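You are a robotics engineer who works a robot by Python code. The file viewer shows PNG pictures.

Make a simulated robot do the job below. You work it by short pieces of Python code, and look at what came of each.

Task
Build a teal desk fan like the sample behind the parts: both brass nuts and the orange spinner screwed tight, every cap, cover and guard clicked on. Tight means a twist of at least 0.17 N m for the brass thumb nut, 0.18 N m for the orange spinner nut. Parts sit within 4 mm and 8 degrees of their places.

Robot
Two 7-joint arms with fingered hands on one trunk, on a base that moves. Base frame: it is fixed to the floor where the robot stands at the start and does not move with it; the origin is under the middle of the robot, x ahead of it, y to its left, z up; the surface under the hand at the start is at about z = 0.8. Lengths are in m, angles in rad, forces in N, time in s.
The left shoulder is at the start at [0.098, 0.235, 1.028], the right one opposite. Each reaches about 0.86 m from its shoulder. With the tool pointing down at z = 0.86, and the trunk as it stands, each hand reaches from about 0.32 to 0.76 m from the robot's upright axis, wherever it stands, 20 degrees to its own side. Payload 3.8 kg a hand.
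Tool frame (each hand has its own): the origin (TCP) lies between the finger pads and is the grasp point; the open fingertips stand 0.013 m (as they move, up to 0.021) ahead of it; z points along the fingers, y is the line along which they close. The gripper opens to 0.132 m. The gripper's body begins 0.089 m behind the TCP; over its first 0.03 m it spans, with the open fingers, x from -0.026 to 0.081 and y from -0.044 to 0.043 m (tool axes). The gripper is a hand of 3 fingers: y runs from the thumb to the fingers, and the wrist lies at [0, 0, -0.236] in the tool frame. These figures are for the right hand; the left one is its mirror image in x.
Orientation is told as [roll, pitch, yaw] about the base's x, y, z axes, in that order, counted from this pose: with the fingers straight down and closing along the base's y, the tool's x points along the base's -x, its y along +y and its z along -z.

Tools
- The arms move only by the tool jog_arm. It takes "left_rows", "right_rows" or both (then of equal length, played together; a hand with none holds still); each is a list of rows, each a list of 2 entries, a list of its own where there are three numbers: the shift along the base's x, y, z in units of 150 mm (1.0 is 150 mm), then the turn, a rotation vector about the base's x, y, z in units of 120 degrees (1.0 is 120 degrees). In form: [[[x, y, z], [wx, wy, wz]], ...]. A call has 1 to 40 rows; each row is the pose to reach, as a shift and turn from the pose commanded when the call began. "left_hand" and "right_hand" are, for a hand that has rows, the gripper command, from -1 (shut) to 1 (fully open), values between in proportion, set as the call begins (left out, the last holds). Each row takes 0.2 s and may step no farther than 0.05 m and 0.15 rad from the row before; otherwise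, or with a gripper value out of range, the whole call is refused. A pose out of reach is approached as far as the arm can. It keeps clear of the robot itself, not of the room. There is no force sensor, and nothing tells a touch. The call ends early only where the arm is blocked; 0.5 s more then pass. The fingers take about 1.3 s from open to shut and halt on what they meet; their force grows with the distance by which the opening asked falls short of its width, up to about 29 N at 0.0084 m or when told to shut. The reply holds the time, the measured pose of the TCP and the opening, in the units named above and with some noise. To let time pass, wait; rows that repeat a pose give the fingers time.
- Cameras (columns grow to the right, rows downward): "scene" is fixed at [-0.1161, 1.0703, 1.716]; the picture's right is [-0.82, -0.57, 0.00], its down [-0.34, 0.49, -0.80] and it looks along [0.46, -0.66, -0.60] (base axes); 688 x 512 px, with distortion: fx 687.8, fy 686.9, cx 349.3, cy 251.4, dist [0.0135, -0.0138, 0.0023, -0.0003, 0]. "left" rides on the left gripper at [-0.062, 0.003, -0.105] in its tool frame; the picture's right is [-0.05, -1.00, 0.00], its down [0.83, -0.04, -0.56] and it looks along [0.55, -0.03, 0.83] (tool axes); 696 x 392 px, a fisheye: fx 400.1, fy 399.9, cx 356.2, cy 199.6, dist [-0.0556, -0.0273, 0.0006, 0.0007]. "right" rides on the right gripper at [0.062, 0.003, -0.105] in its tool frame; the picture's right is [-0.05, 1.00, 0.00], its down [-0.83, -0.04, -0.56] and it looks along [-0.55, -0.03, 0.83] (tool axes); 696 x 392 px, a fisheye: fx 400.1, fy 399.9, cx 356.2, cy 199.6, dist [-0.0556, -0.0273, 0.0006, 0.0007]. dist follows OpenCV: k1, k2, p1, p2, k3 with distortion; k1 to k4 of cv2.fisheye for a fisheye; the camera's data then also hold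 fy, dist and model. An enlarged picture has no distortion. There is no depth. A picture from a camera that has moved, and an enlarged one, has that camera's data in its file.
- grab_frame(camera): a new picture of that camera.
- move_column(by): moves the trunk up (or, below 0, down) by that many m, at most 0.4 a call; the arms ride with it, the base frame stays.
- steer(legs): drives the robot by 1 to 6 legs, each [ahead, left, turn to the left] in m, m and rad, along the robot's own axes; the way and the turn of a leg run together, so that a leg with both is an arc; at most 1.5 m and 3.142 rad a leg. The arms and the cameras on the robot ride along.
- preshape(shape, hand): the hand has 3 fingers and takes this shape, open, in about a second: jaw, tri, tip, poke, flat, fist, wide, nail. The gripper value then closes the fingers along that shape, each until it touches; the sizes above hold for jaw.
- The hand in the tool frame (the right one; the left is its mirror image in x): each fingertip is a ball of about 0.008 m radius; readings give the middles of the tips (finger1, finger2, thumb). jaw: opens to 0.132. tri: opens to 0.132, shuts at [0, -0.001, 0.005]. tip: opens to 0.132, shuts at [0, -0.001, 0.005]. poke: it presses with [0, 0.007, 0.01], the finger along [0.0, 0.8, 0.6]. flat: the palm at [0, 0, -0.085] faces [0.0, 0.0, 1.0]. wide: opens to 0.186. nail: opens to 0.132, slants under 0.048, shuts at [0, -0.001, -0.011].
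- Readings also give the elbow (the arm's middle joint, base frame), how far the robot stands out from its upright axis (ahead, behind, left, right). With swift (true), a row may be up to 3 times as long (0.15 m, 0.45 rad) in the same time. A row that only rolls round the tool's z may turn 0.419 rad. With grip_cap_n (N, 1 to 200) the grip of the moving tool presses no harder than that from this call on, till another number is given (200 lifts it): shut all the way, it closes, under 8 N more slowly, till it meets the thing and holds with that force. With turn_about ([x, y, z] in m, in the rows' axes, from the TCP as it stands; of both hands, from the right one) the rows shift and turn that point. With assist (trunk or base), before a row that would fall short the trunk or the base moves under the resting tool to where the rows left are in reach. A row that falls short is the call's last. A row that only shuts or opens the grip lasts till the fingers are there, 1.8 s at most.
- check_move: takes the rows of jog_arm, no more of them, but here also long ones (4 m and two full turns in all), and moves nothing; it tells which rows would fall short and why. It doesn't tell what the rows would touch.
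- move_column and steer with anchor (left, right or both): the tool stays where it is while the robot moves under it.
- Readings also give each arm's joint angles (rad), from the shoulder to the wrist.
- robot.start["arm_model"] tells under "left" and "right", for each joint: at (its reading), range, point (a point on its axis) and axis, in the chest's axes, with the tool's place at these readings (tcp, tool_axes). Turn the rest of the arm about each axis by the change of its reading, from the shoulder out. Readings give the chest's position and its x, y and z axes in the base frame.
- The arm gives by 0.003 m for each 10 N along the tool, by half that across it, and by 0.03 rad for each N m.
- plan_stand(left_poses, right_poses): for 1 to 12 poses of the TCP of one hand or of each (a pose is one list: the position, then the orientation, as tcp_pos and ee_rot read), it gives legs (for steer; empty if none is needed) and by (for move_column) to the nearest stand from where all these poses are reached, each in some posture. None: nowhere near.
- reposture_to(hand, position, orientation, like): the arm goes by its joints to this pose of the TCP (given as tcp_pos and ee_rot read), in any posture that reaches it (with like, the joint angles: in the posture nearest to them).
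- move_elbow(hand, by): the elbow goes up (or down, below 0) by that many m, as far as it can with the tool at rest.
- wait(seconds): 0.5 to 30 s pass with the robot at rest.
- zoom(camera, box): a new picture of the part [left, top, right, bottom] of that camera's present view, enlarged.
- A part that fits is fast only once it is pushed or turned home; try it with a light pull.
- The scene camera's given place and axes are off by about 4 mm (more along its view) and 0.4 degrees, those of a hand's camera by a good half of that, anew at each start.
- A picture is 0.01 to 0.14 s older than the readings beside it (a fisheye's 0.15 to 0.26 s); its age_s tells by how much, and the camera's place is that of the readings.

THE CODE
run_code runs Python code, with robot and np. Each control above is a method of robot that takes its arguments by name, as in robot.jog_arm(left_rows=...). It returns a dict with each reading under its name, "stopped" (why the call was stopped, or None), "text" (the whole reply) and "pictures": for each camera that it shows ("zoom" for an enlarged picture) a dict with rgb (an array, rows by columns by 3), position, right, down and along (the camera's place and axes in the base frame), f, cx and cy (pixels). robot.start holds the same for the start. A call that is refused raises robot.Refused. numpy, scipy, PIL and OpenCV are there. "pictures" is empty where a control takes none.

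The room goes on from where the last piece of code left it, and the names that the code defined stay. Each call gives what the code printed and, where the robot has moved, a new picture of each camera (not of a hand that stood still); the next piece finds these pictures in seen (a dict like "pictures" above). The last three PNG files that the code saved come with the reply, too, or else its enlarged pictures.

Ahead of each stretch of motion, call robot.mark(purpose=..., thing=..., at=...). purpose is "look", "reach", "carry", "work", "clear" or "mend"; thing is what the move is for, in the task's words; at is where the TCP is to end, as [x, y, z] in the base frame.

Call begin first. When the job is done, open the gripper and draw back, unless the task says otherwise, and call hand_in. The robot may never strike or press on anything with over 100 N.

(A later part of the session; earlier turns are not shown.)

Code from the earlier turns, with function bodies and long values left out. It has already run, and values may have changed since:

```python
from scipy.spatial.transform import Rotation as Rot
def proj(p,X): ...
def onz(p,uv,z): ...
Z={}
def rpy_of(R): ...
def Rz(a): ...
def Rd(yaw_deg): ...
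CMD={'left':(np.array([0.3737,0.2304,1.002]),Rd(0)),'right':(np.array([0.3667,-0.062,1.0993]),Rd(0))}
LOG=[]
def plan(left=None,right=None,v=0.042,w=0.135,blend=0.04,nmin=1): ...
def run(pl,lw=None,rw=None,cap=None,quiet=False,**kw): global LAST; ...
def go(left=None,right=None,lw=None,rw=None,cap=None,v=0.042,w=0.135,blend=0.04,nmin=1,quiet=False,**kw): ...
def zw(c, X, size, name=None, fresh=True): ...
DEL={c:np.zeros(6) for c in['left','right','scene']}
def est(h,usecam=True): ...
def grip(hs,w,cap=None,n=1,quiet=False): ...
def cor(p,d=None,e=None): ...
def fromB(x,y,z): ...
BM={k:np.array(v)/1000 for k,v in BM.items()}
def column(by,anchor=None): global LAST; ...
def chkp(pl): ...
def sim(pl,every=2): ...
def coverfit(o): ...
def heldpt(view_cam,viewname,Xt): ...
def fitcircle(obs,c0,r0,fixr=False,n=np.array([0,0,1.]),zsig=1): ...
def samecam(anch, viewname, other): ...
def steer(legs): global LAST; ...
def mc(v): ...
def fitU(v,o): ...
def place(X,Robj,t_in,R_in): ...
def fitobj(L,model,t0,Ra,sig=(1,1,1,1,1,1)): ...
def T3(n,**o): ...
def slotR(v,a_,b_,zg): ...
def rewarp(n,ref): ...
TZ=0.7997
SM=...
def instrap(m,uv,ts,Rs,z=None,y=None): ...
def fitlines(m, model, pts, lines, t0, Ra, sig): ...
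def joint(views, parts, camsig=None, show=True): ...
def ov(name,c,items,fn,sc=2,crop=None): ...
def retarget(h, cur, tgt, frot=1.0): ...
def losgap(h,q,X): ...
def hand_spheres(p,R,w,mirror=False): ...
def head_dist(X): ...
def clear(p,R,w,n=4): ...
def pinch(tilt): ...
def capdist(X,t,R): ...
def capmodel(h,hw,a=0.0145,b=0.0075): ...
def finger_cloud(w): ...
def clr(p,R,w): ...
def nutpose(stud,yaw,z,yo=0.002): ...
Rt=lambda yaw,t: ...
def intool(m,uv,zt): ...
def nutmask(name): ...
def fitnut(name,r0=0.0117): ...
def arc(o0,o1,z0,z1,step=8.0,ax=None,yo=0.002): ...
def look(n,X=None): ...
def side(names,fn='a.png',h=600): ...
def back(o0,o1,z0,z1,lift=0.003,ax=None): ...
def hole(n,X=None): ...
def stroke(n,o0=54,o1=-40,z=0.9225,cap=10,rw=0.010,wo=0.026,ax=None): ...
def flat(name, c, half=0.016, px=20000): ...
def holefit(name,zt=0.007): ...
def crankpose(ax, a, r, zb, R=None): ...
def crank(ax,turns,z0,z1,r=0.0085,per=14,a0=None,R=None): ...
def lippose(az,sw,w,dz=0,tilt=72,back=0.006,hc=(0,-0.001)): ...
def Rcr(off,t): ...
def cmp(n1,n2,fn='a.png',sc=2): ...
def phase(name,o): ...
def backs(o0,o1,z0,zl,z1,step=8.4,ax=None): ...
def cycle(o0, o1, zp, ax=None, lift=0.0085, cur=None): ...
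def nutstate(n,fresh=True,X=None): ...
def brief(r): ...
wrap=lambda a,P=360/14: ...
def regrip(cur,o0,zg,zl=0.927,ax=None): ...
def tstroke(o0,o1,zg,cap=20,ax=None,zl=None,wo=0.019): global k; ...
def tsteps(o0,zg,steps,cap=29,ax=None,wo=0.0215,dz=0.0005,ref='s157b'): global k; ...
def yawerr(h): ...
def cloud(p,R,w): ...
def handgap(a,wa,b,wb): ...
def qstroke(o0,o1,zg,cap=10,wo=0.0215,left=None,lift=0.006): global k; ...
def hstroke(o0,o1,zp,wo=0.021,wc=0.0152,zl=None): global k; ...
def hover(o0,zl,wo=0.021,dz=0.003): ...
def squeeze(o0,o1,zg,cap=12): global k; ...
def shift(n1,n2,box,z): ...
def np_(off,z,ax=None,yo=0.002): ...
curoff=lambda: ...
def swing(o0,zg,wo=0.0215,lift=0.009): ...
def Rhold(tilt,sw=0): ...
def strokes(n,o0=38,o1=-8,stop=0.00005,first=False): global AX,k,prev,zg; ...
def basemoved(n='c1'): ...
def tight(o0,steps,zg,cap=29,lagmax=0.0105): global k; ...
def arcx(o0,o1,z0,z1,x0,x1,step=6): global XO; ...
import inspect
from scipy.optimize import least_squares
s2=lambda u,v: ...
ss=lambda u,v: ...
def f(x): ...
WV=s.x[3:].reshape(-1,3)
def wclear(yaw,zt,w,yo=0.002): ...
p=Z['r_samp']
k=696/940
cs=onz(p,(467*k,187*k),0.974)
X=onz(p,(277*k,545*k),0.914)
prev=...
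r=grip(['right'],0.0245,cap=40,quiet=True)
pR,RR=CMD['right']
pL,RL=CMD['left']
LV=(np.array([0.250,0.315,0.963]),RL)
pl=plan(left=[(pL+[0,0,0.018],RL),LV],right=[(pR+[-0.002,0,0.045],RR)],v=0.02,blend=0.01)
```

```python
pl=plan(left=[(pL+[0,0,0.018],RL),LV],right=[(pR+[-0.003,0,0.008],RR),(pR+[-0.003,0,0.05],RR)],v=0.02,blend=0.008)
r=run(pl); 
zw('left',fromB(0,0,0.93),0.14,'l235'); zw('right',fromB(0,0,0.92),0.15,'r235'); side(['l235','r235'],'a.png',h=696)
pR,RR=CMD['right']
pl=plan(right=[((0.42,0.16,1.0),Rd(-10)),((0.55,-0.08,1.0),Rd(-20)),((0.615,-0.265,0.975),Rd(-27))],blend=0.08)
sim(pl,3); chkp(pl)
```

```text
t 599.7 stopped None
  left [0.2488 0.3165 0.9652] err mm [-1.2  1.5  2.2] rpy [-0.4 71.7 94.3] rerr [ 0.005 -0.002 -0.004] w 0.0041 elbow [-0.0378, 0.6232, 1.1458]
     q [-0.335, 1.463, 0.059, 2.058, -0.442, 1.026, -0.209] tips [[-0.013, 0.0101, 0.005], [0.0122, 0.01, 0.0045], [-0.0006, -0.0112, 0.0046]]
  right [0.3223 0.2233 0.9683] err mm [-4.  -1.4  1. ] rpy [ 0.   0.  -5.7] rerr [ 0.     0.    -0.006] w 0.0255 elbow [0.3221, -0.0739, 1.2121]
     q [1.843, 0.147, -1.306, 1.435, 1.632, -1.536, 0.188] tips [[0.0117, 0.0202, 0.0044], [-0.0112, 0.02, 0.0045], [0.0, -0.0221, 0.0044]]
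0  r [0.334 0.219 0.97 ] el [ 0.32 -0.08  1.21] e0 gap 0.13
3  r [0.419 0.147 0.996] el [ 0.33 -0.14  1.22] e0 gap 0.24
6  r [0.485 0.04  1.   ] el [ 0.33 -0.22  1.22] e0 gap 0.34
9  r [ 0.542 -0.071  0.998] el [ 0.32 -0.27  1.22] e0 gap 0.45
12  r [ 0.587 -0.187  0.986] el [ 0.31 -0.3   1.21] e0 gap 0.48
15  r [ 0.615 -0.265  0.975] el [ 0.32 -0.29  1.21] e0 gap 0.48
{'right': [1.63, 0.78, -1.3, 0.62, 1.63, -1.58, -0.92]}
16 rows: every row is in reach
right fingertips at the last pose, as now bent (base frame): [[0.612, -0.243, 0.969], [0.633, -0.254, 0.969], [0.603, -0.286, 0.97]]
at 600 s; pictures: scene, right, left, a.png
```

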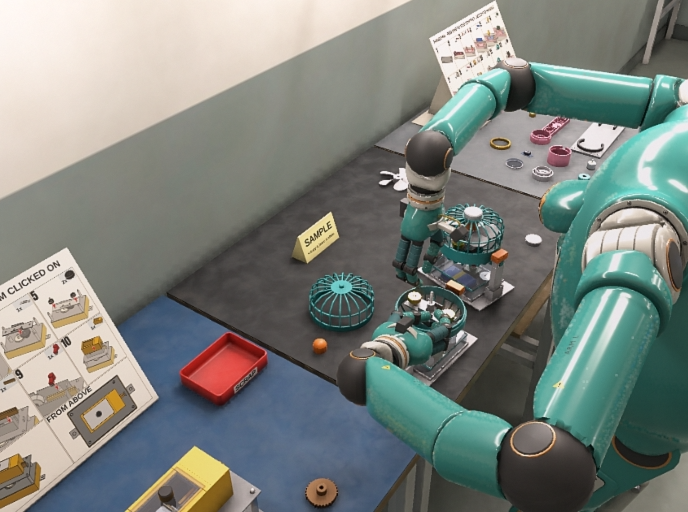

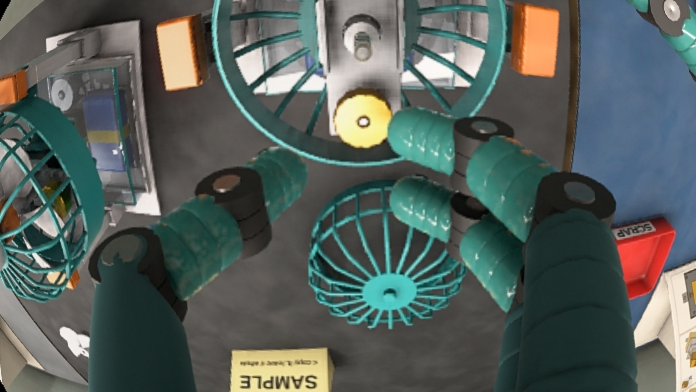

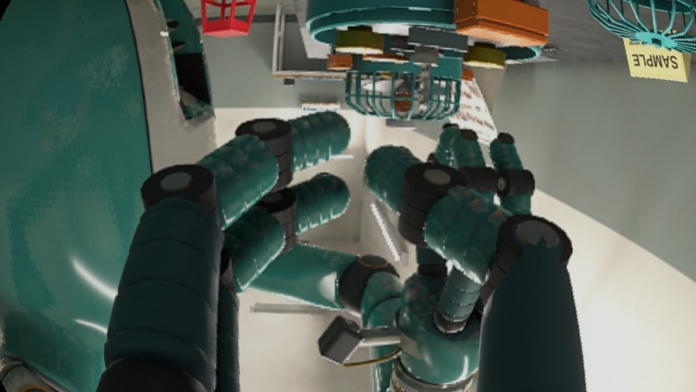

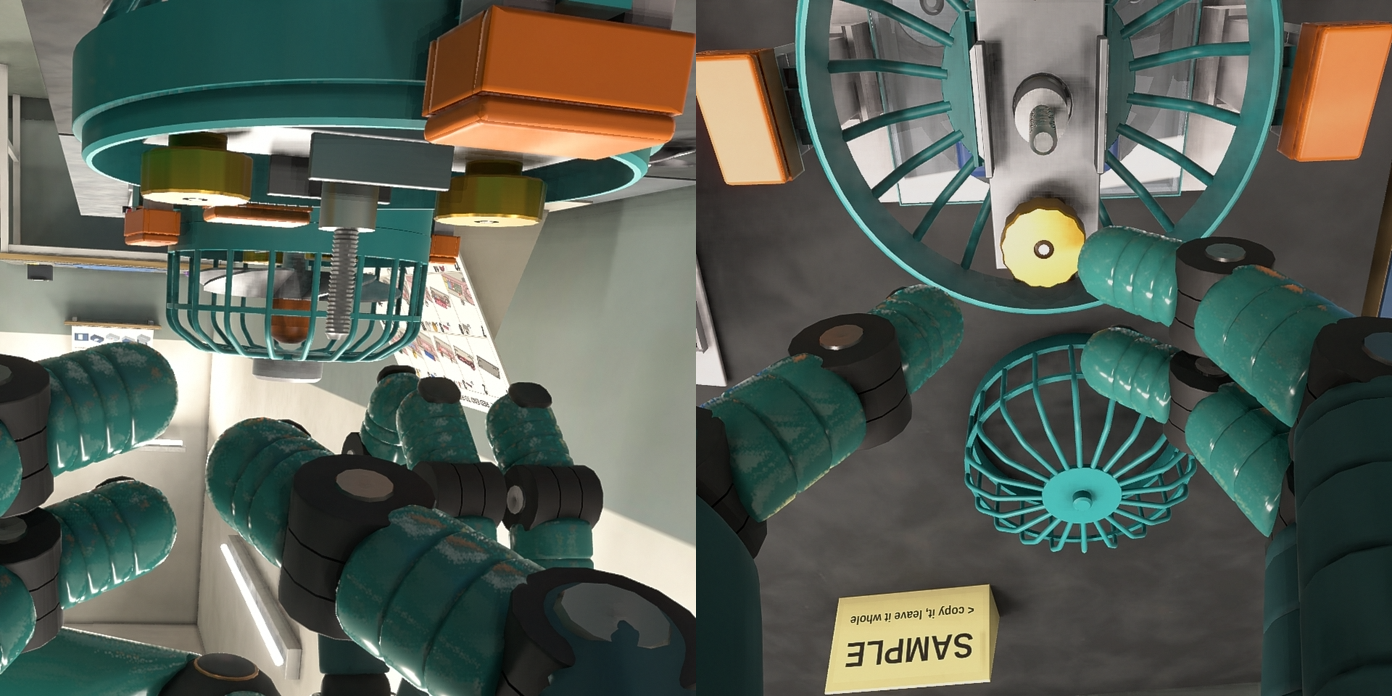

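```python
robot.mark(purpose='reach',thing='white blade',at=[0.659,-0.275,0.822])
pl=plan(right=[((0.42,0.16,1.0),Rd(-10)),((0.55,-0.08,0.99),Rd(-20)),((0.62,-0.265,0.955),Rd(-27))],blend=0.08)
r=run(pl,rw=0.028)
if not r['stopped']:
    r=column(-0.09,anchor='left')
    zw('right',(0.659,-0.275,0.81),0.14,'r236'); side(['r236'],'a.png',h=1392)
```

```text
t 603.4 stopped None
  right [ 0.6141 -0.2663  0.954 ] err mm [-5.9 -1.3 -1. ] rpy [  0.   -0.1 -27.1] rerr [-0.    -0.001 -0.002] w 0.0289 elbow [0.3154, -0.2891, 1.1946]
     q [1.599, 0.777, -1.304, 0.625, 1.628, -1.552, -0.918] tips [[0.012, 0.0219, 0.0051], [-0.012, 0.0228, 0.0046], [0.0001, -0.0232, 0.0039]]
t: 605.5
left_tcp_pos: [0.2482, 0.3153, 0.9649]
left_ee_rot: [-0.002, 1.256, 1.651]
left_width: 0.0041
left_shape: jaw
left_fingertips: [[-0.013, 0.0101, 0.005], [0.0122, 0.01, 0.0045], [-0.0006, -0.0112, 0.0046]]
left_joint angles: [-0.668, 1.332, 0.885, 2.267, -0.38, 1.114, -0.016]
left_elbow: [-0.0555, 0.615, 1.0872]
right_tcp_pos: [0.6177, -0.2663, 0.8649]
right_ee_rot: [0.0, -0.003, -0.475]
right_width: 0.0289
right_shape: jaw
right_fingertips: [[0.012, 0.0219, 0.0051], [-0.012, 0.0228, 0.0046], [0.0001, -0.0232, 0.0039]]
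right_joint angles: [1.56, 0.946, -0.641, 1.089, 1.19, -1.838, -0.73]
right_elbow: [0.3372, -0.342, 1.0348]
trunk travel left (down, up): [-0.385, 0.097]
robot x, y, heading: [-0.0176, 0.0609, 0.001]
stands out: [0.684, 0.28, 0.617, 0.478]
chest position: [0.0185, 0.0587, 1.0846]
chest axes: [[0.901, 0.0, -0.4339], [0.0, 1.0, 0.0], [0.4339, 0.0, 0.901]]
t 605.5 stopped None
  left [0.2482 0.3153 0.9649] err mm [-1.8  0.3  1.9] rpy [-0.1 72.  94.6] rerr [ 0.001 -0.001 -0.003] w 0.0041 elbow [-0.0555, 0.615, 1.0872]
     q [-0.668, 1.332, 0.885, 2.267, -0.38, 1.114, -0.016] tips [[-0.013, 0.0101, 0.005], [0.0122, 0.01, 0.0045], [-0.0006, -0.0112, 0.0046]]
  right [ 0.6177 -0.2663  0.8649] err mm [-2.3 -1.3 -0.1] rpy [  0.   -0.2 -27.2] rerr [-0.001 -0.003 -0.004] w 0.0289 elbow [0.3372, -0.342, 1.0348]
     q [1.56, 0.946, -0.641, 1.089, 1.19, -1.838, -0.73] tips [[0.012, 0.0219, 0.0051], [-0.012, 0.0228, 0.0046], [0.0001, -0.0232, 0.0039]]
at 606 s; pictures: scene, right, a.png
```

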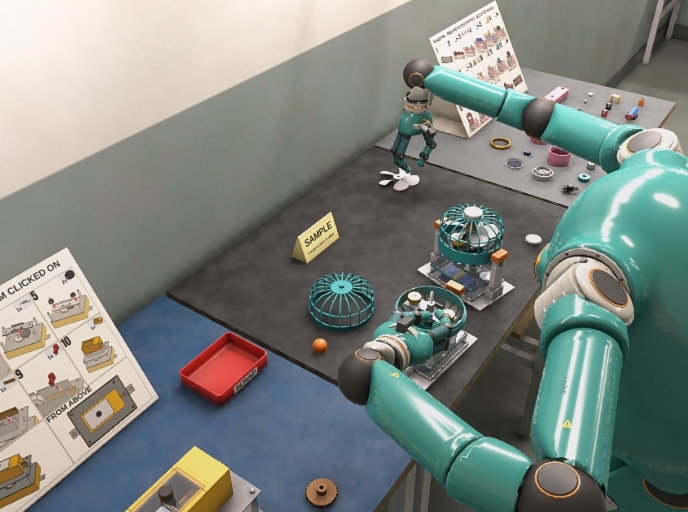

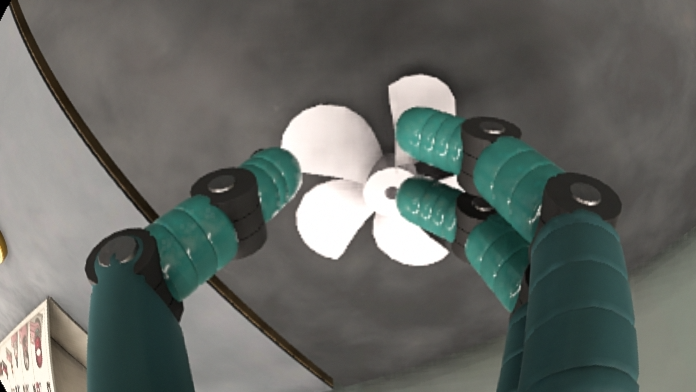

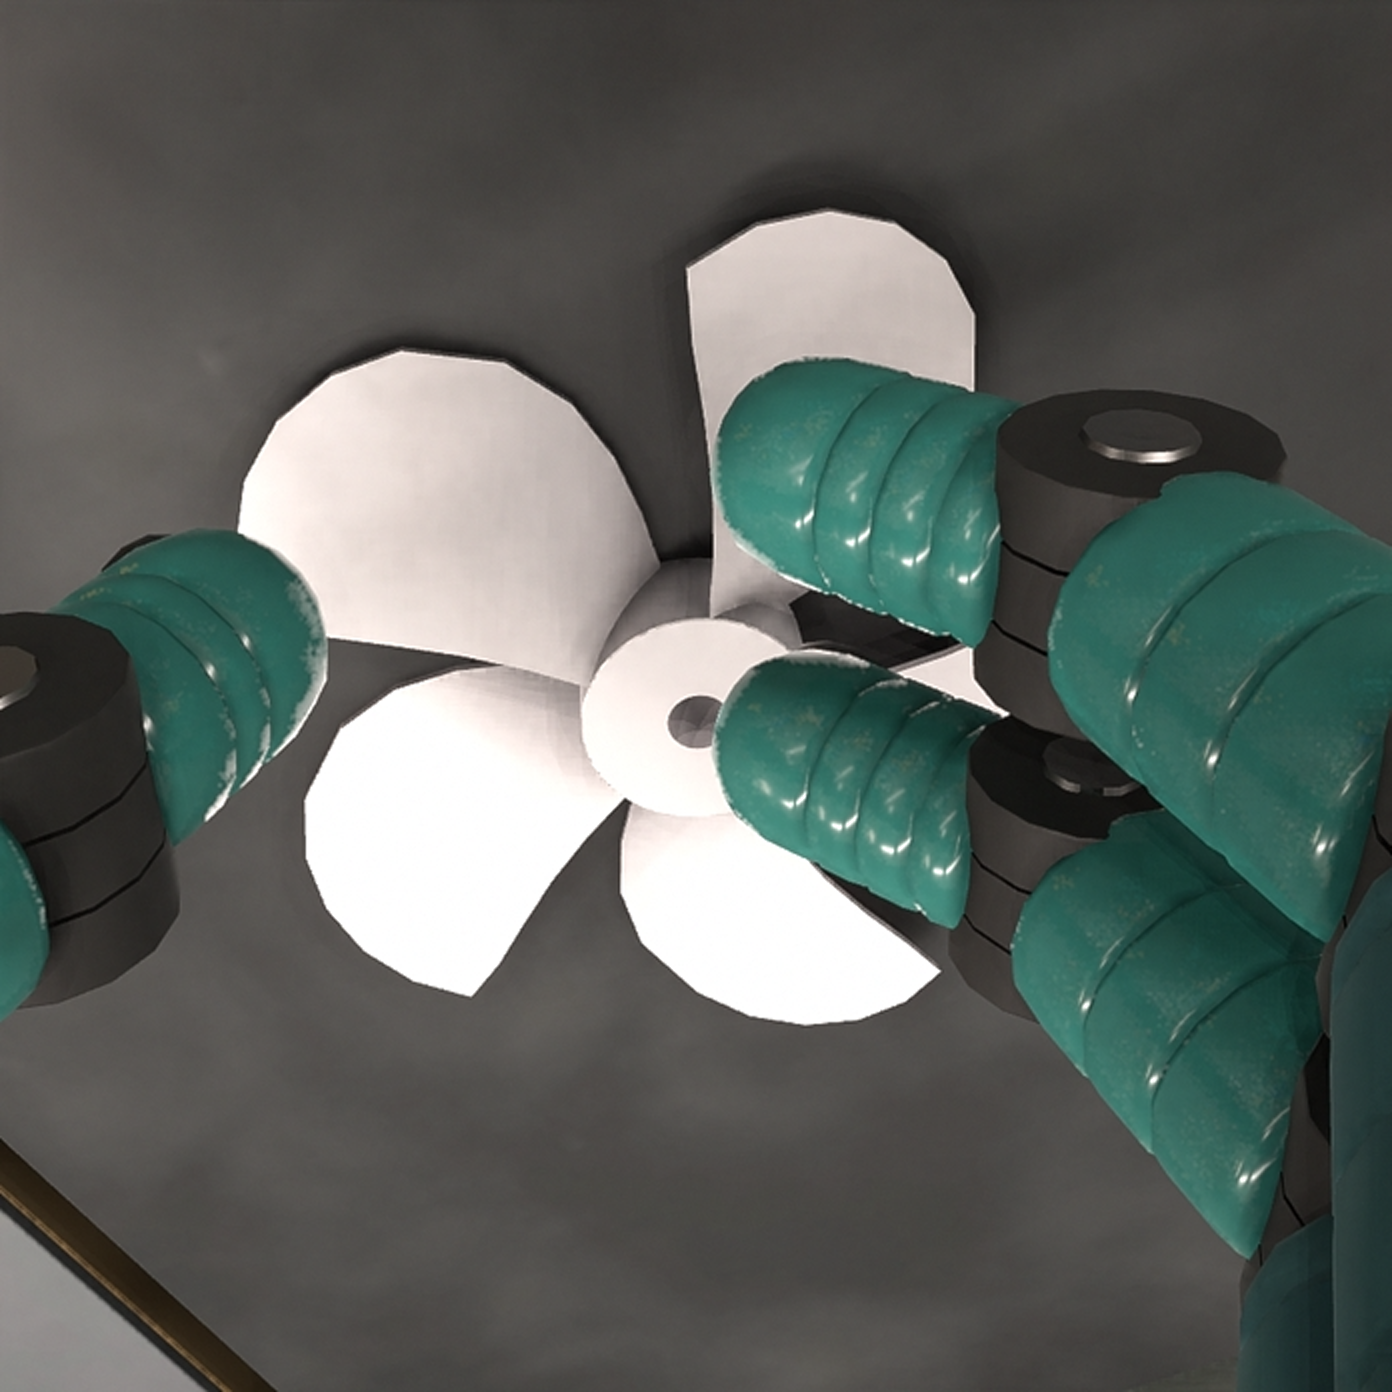

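```python
def bpt(k,j):   # vertex j of wing k in the blade frame (origin hub bottom, wing 0 corner at azimuth 0)
    r,a,z=WV[j]; a=a-WV[0,1]+np.radians(72*k); return np.array([r*np.cos(a),r*np.sin(a),z-TZ])
HUBT=np.array([0,0,0.016])
def wcam(v,h='right'):
    return cor(Z[v])
def fitblade(obs,x0,free=(0,1,5)):
    x0=np.array(x0,float); free=list(free)
    def pose(y):
        x=x0.copy(); x[free]=y; return x[:3],Rot.from_rotvec([x[3],x[4],0]).as_matrix()@Rz(x[5]),x
    def f(y):
        c,R,_=pose(y); return np.concatenate([proj(p,c+R@P)[0]-uv for p,P,uv in obs])
    s=least_squares(f,x0[free],x_scale=0.001); x=pose(s.x)[2]; print(np.round(x[:3],4),np.round(np.degrees(x[3:]),1),'res',np.round(s.fun,1)); return x
p=Z['r236']
ob=[(HUBT,(697,722)),(bpt(2,0),(687,268)),(bpt(4,0),(472,996)),(bpt(0,0),(940,971)),(bpt(2,3),(895,223)),(bpt(2,5),(974,317)),(bpt(3,5),(403,351))]
x=fitblade([(p,P,s2(*uv)) for P,uv in ob[:4]],[0.659,-0.275,TZ,0,0,np.radians(10)])
for k in (2,3): print(np.round(proj(p,[x[:3]+Rz(x[5])@bpt(k,j) for j in range(9)])*2).tolist())
```

```text
[ 0.6584 -0.2708  0.7997] [0.  0.  9.9] res [ 0.8 -0.9 -0.2  2.2  0.4 -1.5 -1.1 -1.4]
[[686.0, 272.0], [753.0, 229.0], [828.0, 215.0], [893.0, 229.0], [943.0, 265.0], [970.0, 318.0], [970.0, 411.0], [937.0, 480.0], [887.0, 533.0]]
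[[256.0, 617.0], [239.0, 551.0], [249.0, 481.0], [282.0, 423.0], [336.0, 377.0], [404.0, 353.0], [505.0, 364.0], [572.0, 406.0], [614.0, 463.0]]
at 606 s; pictures: none, as the robot has not moved
```

```python
pc=cor(Z['r236']); x=fitblade([(pc,P,s2(*uv)) for P,uv in ob[:4]],[0.659,-0.275,TZ,0,0,np.radians(10)])
BL=x[:2]; Rg=Rd(-27)
tg=np.r_[BL,TZ+0.037]-Rg@[0,0.002,0]+[0.0025,0.0013,0]
r=go(right=[(tg+[-0.004,0,0.008],Rg),(tg,Rg)],v=0.02,blend=0.01)
zw('right',(*BL,0.81),0.13,'r237'); side(['r237'],'a.png',h=1392)
```

```text
[ 0.659  -0.2695  0.7997] [ 0.   0.  10.1] res [ 0.8  1.  -0.6 -5.1 -3.1  4.5  2.9  4. ]
t 606.8 stopped None
  right [ 0.6585 -0.2708  0.836 ] err mm [-2.1 -0.8 -0.7] rpy [  0.    0.  -27.1] rerr [ 0.     0.    -0.002] w 0.0289 elbow [0.3645, -0.2959, 1.0409]
     q [1.669, 0.806, -0.703, 0.712, 1.115, -1.717, -0.92] tips [[0.012, 0.0219, 0.0051], [-0.012, 0.0228, 0.0046], [0.0001, -0.0232, 0.0039]]
at 607 s; pictures: scene, right, a.png
```

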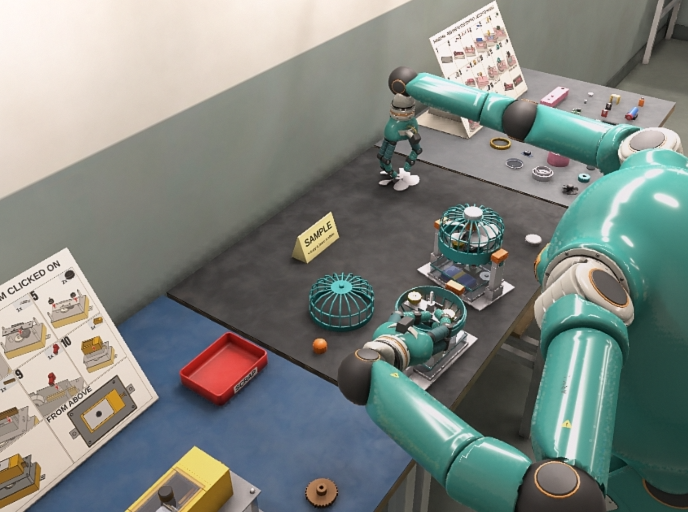

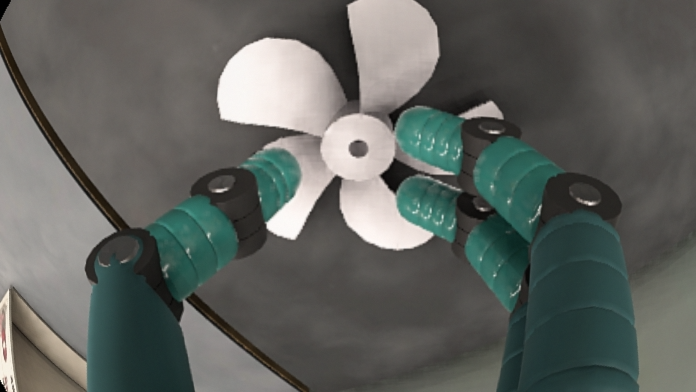

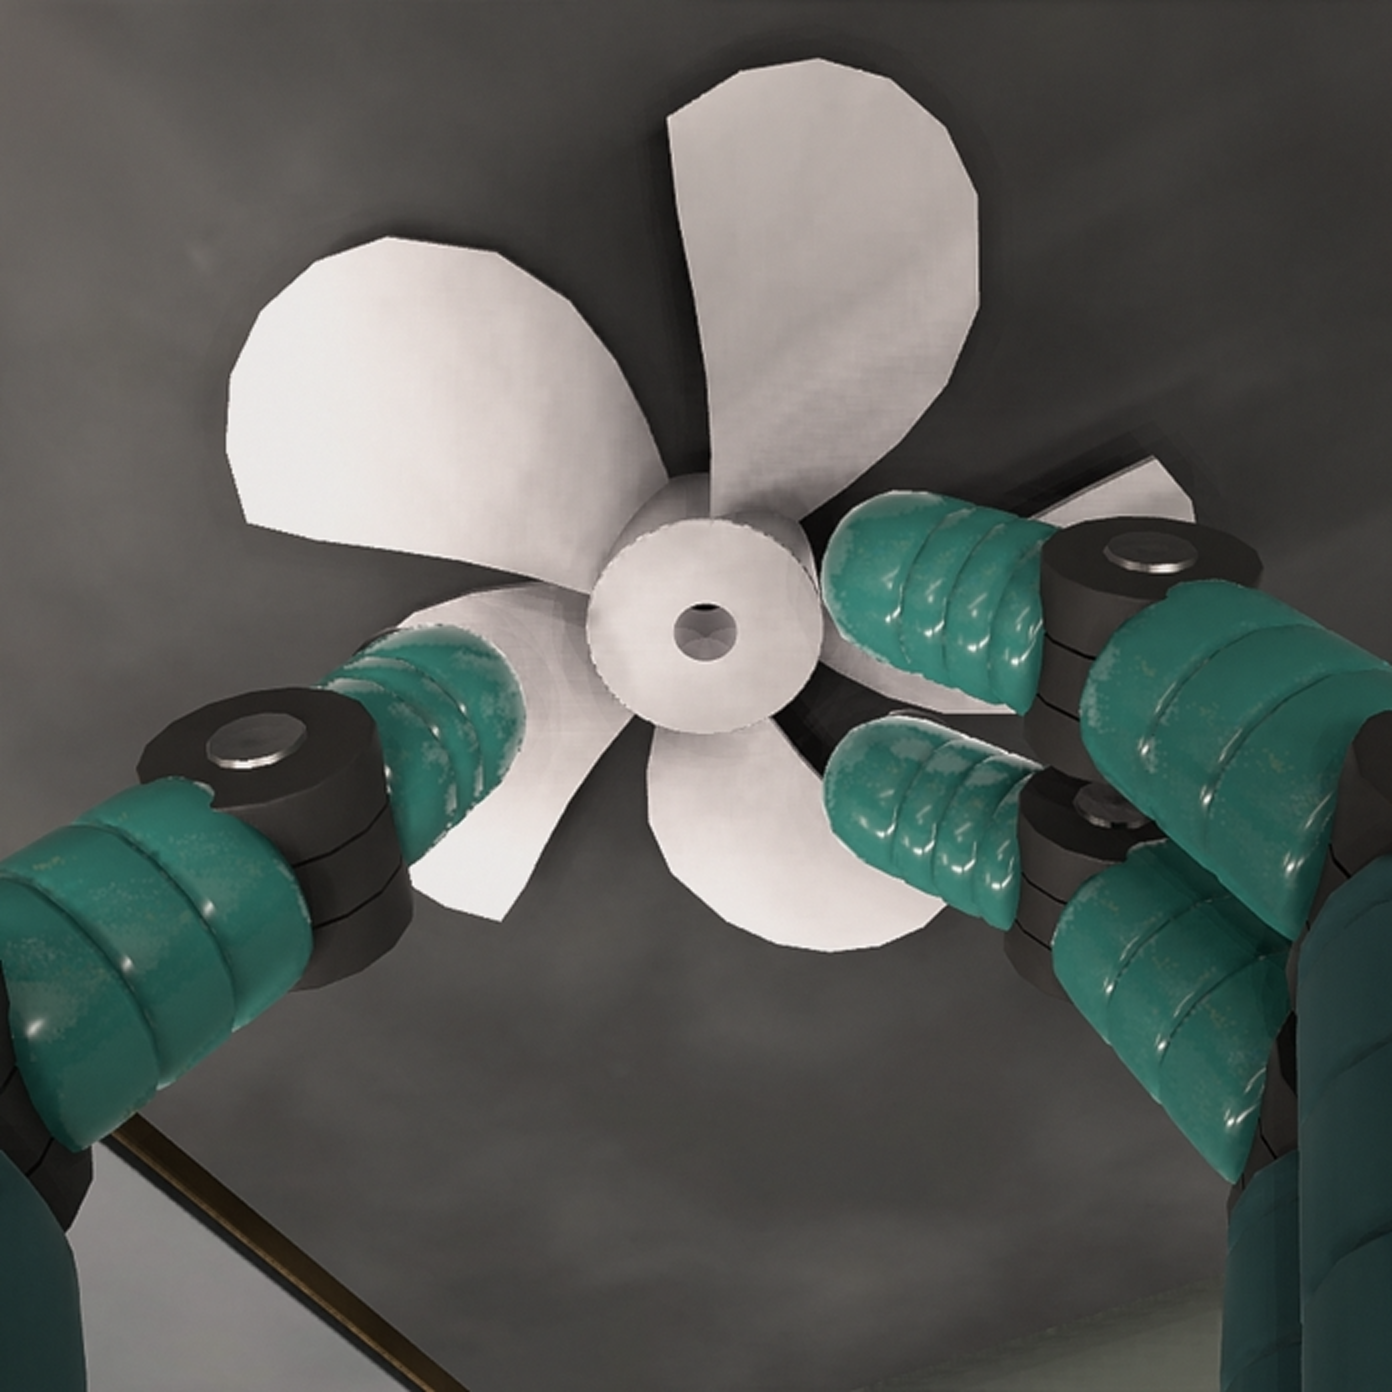

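```python
ob=[(HUBT,(705,632)),(bpt(2,0),(668,120)),(bpt(3,0),(246,522)),(bpt(4,0),(501,921)),(bpt(1,0),(1153,459)),(bpt(2,3),(890,79)),(bpt(2,5),(978,195)),(bpt(3,5),(388,238)),(bpt(3,1),(226,451))]
pe,Re=est('right'); print(pe)
def camat(v,pe,Re):
    m=mc(v); q=dict(m); q['position']=pe+Re@m['position']
    for k in('right','down','along'): q[k]=Re@m[k]
    return q
pc=camat('r237',pe,Re)
for fr in[(0,1,5),(0,1,2,5),(0,1,2,3,4,5)]:
    x=fitblade([(pc,P,s2(*uv)) for P,uv in ob],[0.659,-0.275,TZ,0,0,np.radians(10)],fr); print(' hub top in tool',np.round(Re.T@(x[:3]+HUBT-pe)*1000,1))
```

```text
[ 0.6588 -0.2701  0.8363]
[ 0.6616 -0.2679  0.7997] [ 0.   0.  10.1] res [ 1.   6.6 -0.5 -4.5 -7.3  4.9 -2.5  9.9 11.2  3.4  5.5 -4.   6.1 -1.3 -5.7 -1.3 -9.2  3.1]
 hub top in tool [-1.5  3.2 20.6]
[ 0.6625 -0.2686  0.7943] [ 0.   0.  10.1] res [ 0.1  0.  -0.7 -0.6  0.8  0.2 -0.  -0.3  1.1 -0.1  0.2  0.7 -0.7  0.6 -0.  -0.3 -0.5 -0.3]
 hub top in tool [-2.7  2.9 26. ]
[ 0.6624 -0.2687  0.7943] [-0.2  0.2 10.1] res [ 0.2 -0.1 -0.3 -0.6  0.7  0.4 -0.1 -0.2  0.8 -0.3  0.3  0.8 -0.8  0.6 -0.1 -0.4 -0.6 -0.2]
 hub top in tool [-2.6  2.9 26.1]
at 607 s; pictures: none, as the robot has not moved
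```

```python
LAST=robot.wait(seconds=0.5); brief(LAST)
zw('right',(*BL,0.81),0.13,'r238'); side(['r238'],'a.png',h=1392); print(DEL, Z['r238'].get('age_s'))
```

```text
t 607.3 None errR [-2.3 -1.2 -0.6] errL [-1.7  0.3  1.4] w 0.0289 0.0041
{'left': array([ 0.0001,  0.0018, -0.0042,  0.0009, -0.0004, -0.0024]), 'right': array([ 0.0017, -0.0007,  0.0064, -0.0007,  0.0018, -0.0021]), 'scene': array([ 0.001 ,  0.0004, -0.0045,  0.0005, -0.0035,  0.0002])} 0.193
at 607 s; pictures: scene, a.png
```

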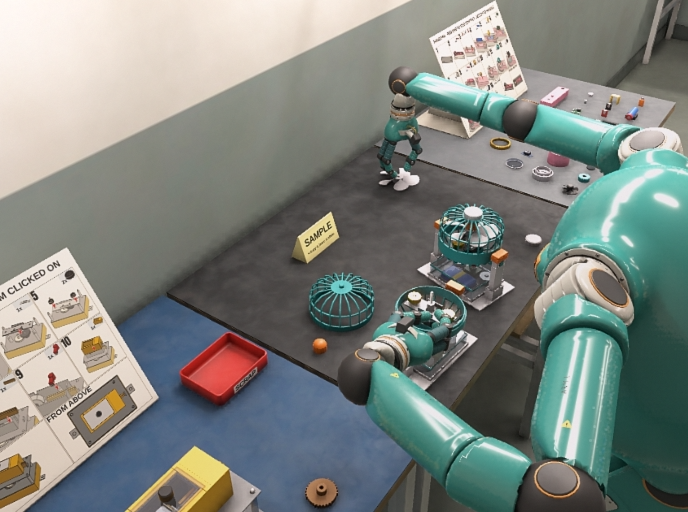

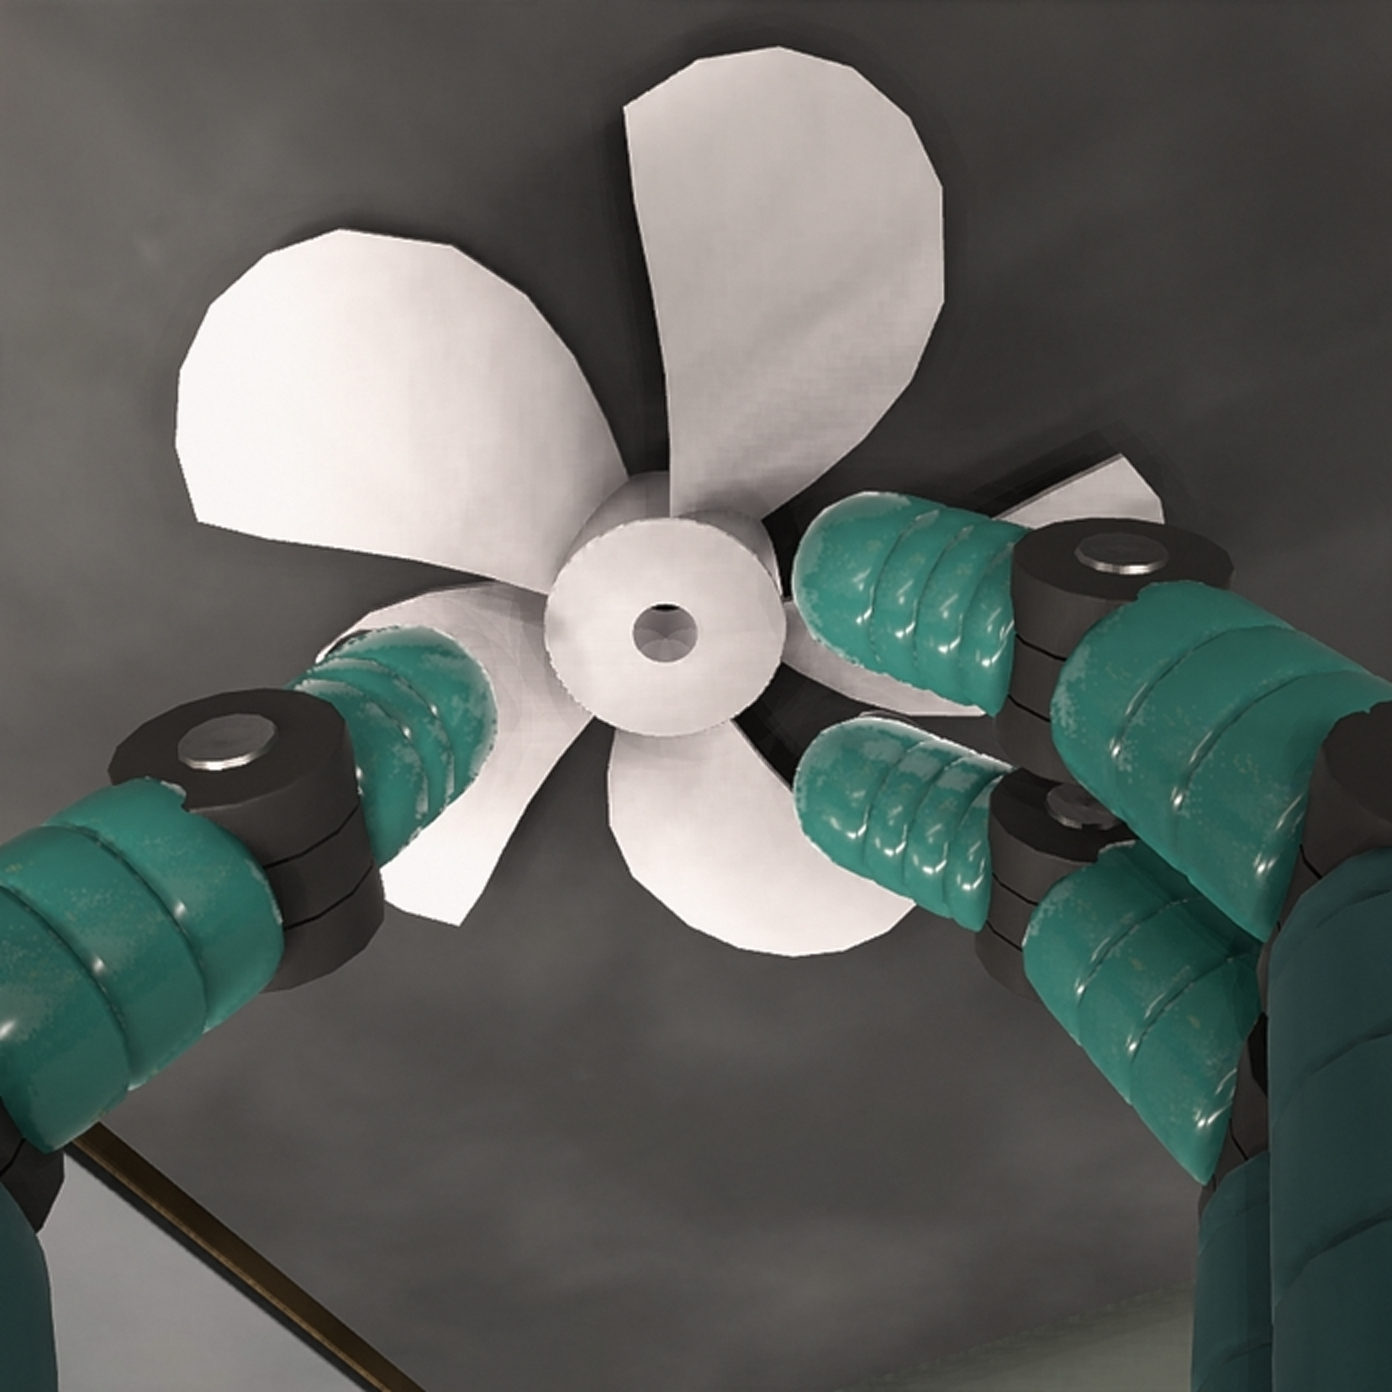

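```python
ob=[(HUBT,(665,633)),(bpt(2,0),(624,108)),(bpt(3,0),(197,521)),(bpt(4,0),(459,925)),(bpt(1,0),(1121,456)),(bpt(2,3),(851,68)),(bpt(2,5),(942,187)),(bpt(3,5),(341,230)),(bpt(3,1),(175,447))]
pe,Re=est('right'); print(pe)
pc=camat('r238',pe,Re)
for fr in[(0,1,5),(0,1,2,5)]:
    x=fitblade([(pc,P,s2(*uv)) for P,uv in ob],[0.659,-0.275,TZ,0,0,np.radians(10)],fr); print(' hub top in tool',np.round(Re.T@(x[:3]+HUBT-pe)*1000,1))
m=mc('r238')
for tp in LAST['right_fingertips']: print(np.round(proj(m,tp)[0]*2), round(2*m['f']*0.008/np.linalg.norm(np.array(tp)-m['position'])))
```

```text
[ 0.6582 -0.271   0.8364]
[ 0.6597 -0.2697  0.7997] [ 0.   0.  10.1] res [ 0.3  3.7 -0.7 -2.5 -4.1  2.5 -1.3  5.8  6.9  2.3  3.5 -2.4  3.4 -0.7 -3.8 -0.8 -5.2  2. ]
 hub top in tool [-0.8  1.9 20.6]
[ 0.6602 -0.2701  0.7966] [ 0.   0.  10.1] res [-0.2 -0.2 -0.8 -0.2  0.6 -0.3  0.1 -0.1  1.   0.2  0.4  0.4 -0.6  0.4 -0.4 -0.2 -0.  -0. ]
 hub top in tool [-1.4  1.7 23.7]
[880. 581.] 87
[879. 804.] 79
[402. 723.] 82
at 607 s; pictures: none, as the robot has not moved
```

```python
p0=CMD['right'][0]; tg=p0+Rg@[-0.001,-0.0002,0]; tg[2]=TZ+0.0218
r=run({'right':[(p0+(tg-p0)*s,Rg) for s in(0.35,0.7,0.92,1,1)]})
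print(est('right')[0])
zw('right',(*BL,0.81),0.125,'r239'); side(['r239'],'a.png',h=1392)
```

```text
t 608.7 stopped None
  right [ 0.6604 -0.2712  0.822 ] err mm [-1.  -0.5  0.5] rpy [  0.1  -0.2 -27.2] rerr [ 0.    -0.004 -0.004] w 0.0281 elbow [0.3624, -0.2965, 1.0369]
     q [1.651, 0.796, -0.703, 0.698, 1.107, -1.689, -0.929] tips [[0.012, 0.0219, 0.0051], [-0.0124, 0.0214, 0.0054], [0.0001, -0.0232, 0.0039]]
[ 0.6598 -0.2713  0.8221]
at 609 s; pictures: scene, right, a.png
```

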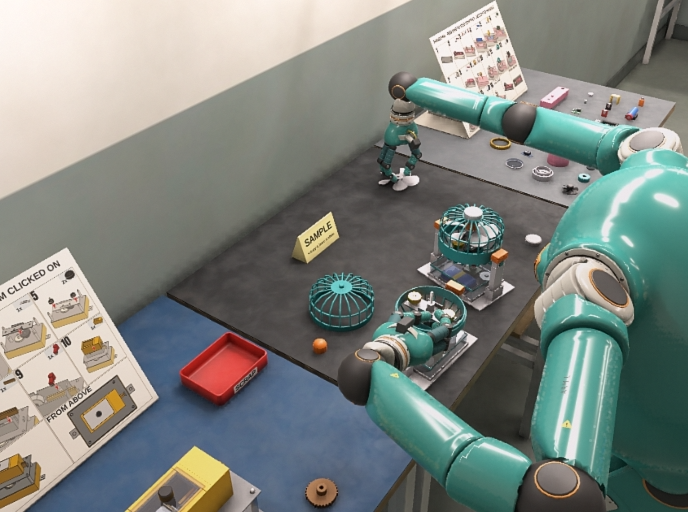

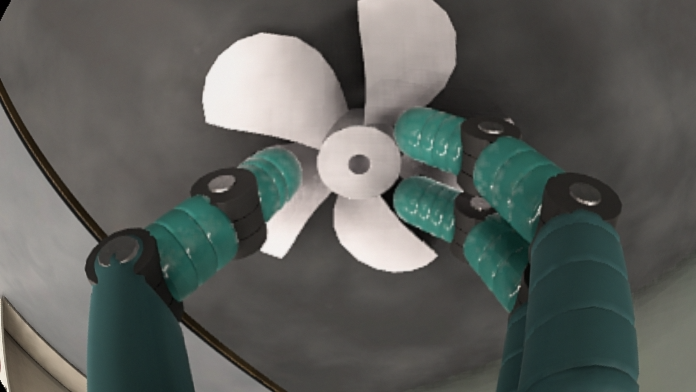

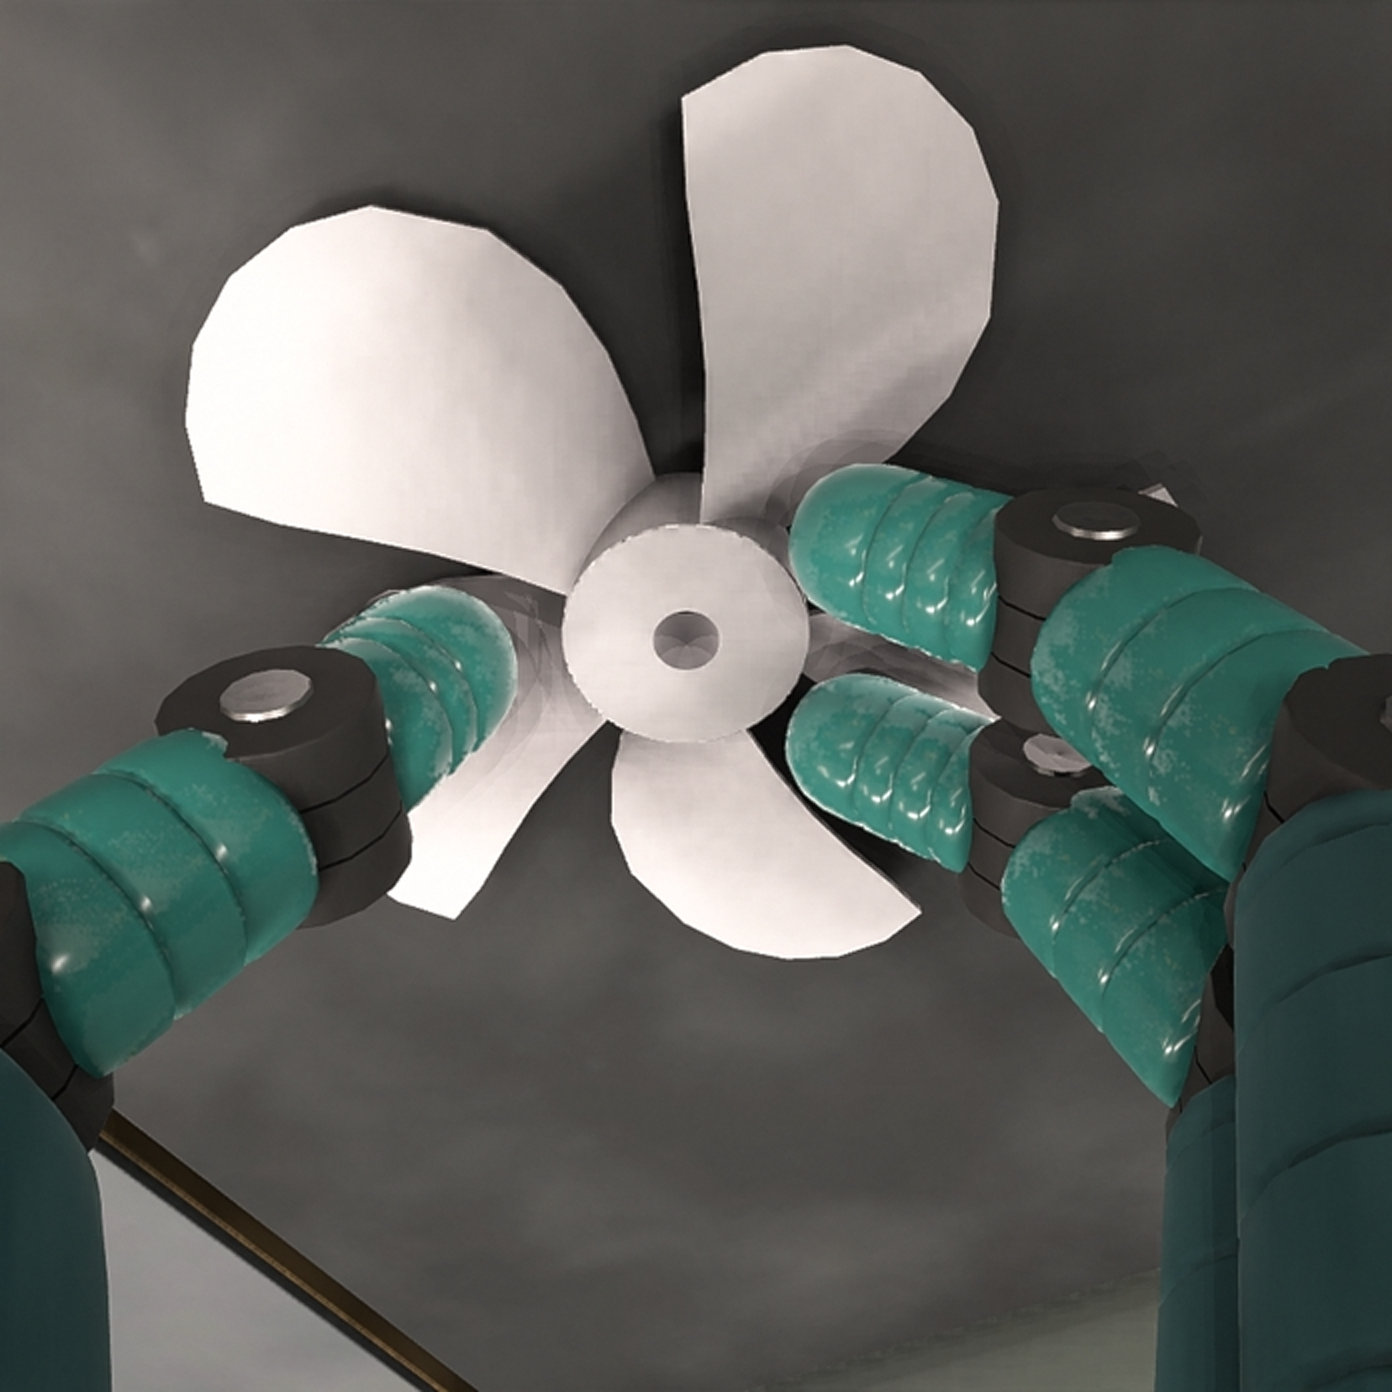

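```python
ob=[(HUBT,(686,640)),(bpt(2,0),(682,98)),(bpt(3,0),(204,501)),(bpt(4,0),(456,919)),(bpt(0,0),(921,912)),(bpt(2,3),(921,73)),(bpt(2,5),(998,204)),(bpt(3,5),(371,206)),(bpt(3,1),(185,426))]
pe,Re=est('right'); pc=camat('r239',pe,Re)
x=fitblade([(pc,P,s2(*uv)) for P,uv in ob],[0.659,-0.275,TZ,0,0,np.radians(10)],range(6)); print(' hub top in tool',np.round(Re.T@(x[:3]+HUBT-pe)*1000,1))
r=grip(['right'],0.0,cap=7,n=2); print(est('right')[0])
zw('right',(*BL,0.81),0.125,'r240'); side(['r240'],'a.png',h=1392)
```

```text
[ 0.6611 -0.2684  0.7967] [-0.3  0.3  6.6] res [ 0.2  0.3 -0.   0.2  0.6  0.4 -0.5 -0.   0.3 -0.1 -0.2  0.4  0.1 -0.6 -0.1  0.2 -0.5 -0.9]
 hub top in tool [0.2 3.2 9.4]
t 609.8 stopped None
  right [ 0.6586 -0.2696  0.8227] err mm [-2.8  1.1  1.2] rpy [ -0.1  -0.1 -27.2] rerr [-0.002  0.    -0.004] w 0.0188 elbow [0.3624, -0.2965, 1.0369]
     q [1.651, 0.796, -0.705, 0.696, 1.107, -1.691, -0.929] tips [[0.0116, 0.018, 0.005], [-0.0114, 0.0201, 0.0044], [-0.0004, -0.016, 0.0047]]
[ 0.6591 -0.2713  0.8221]
at 610 s; pictures: scene, right, a.png
```

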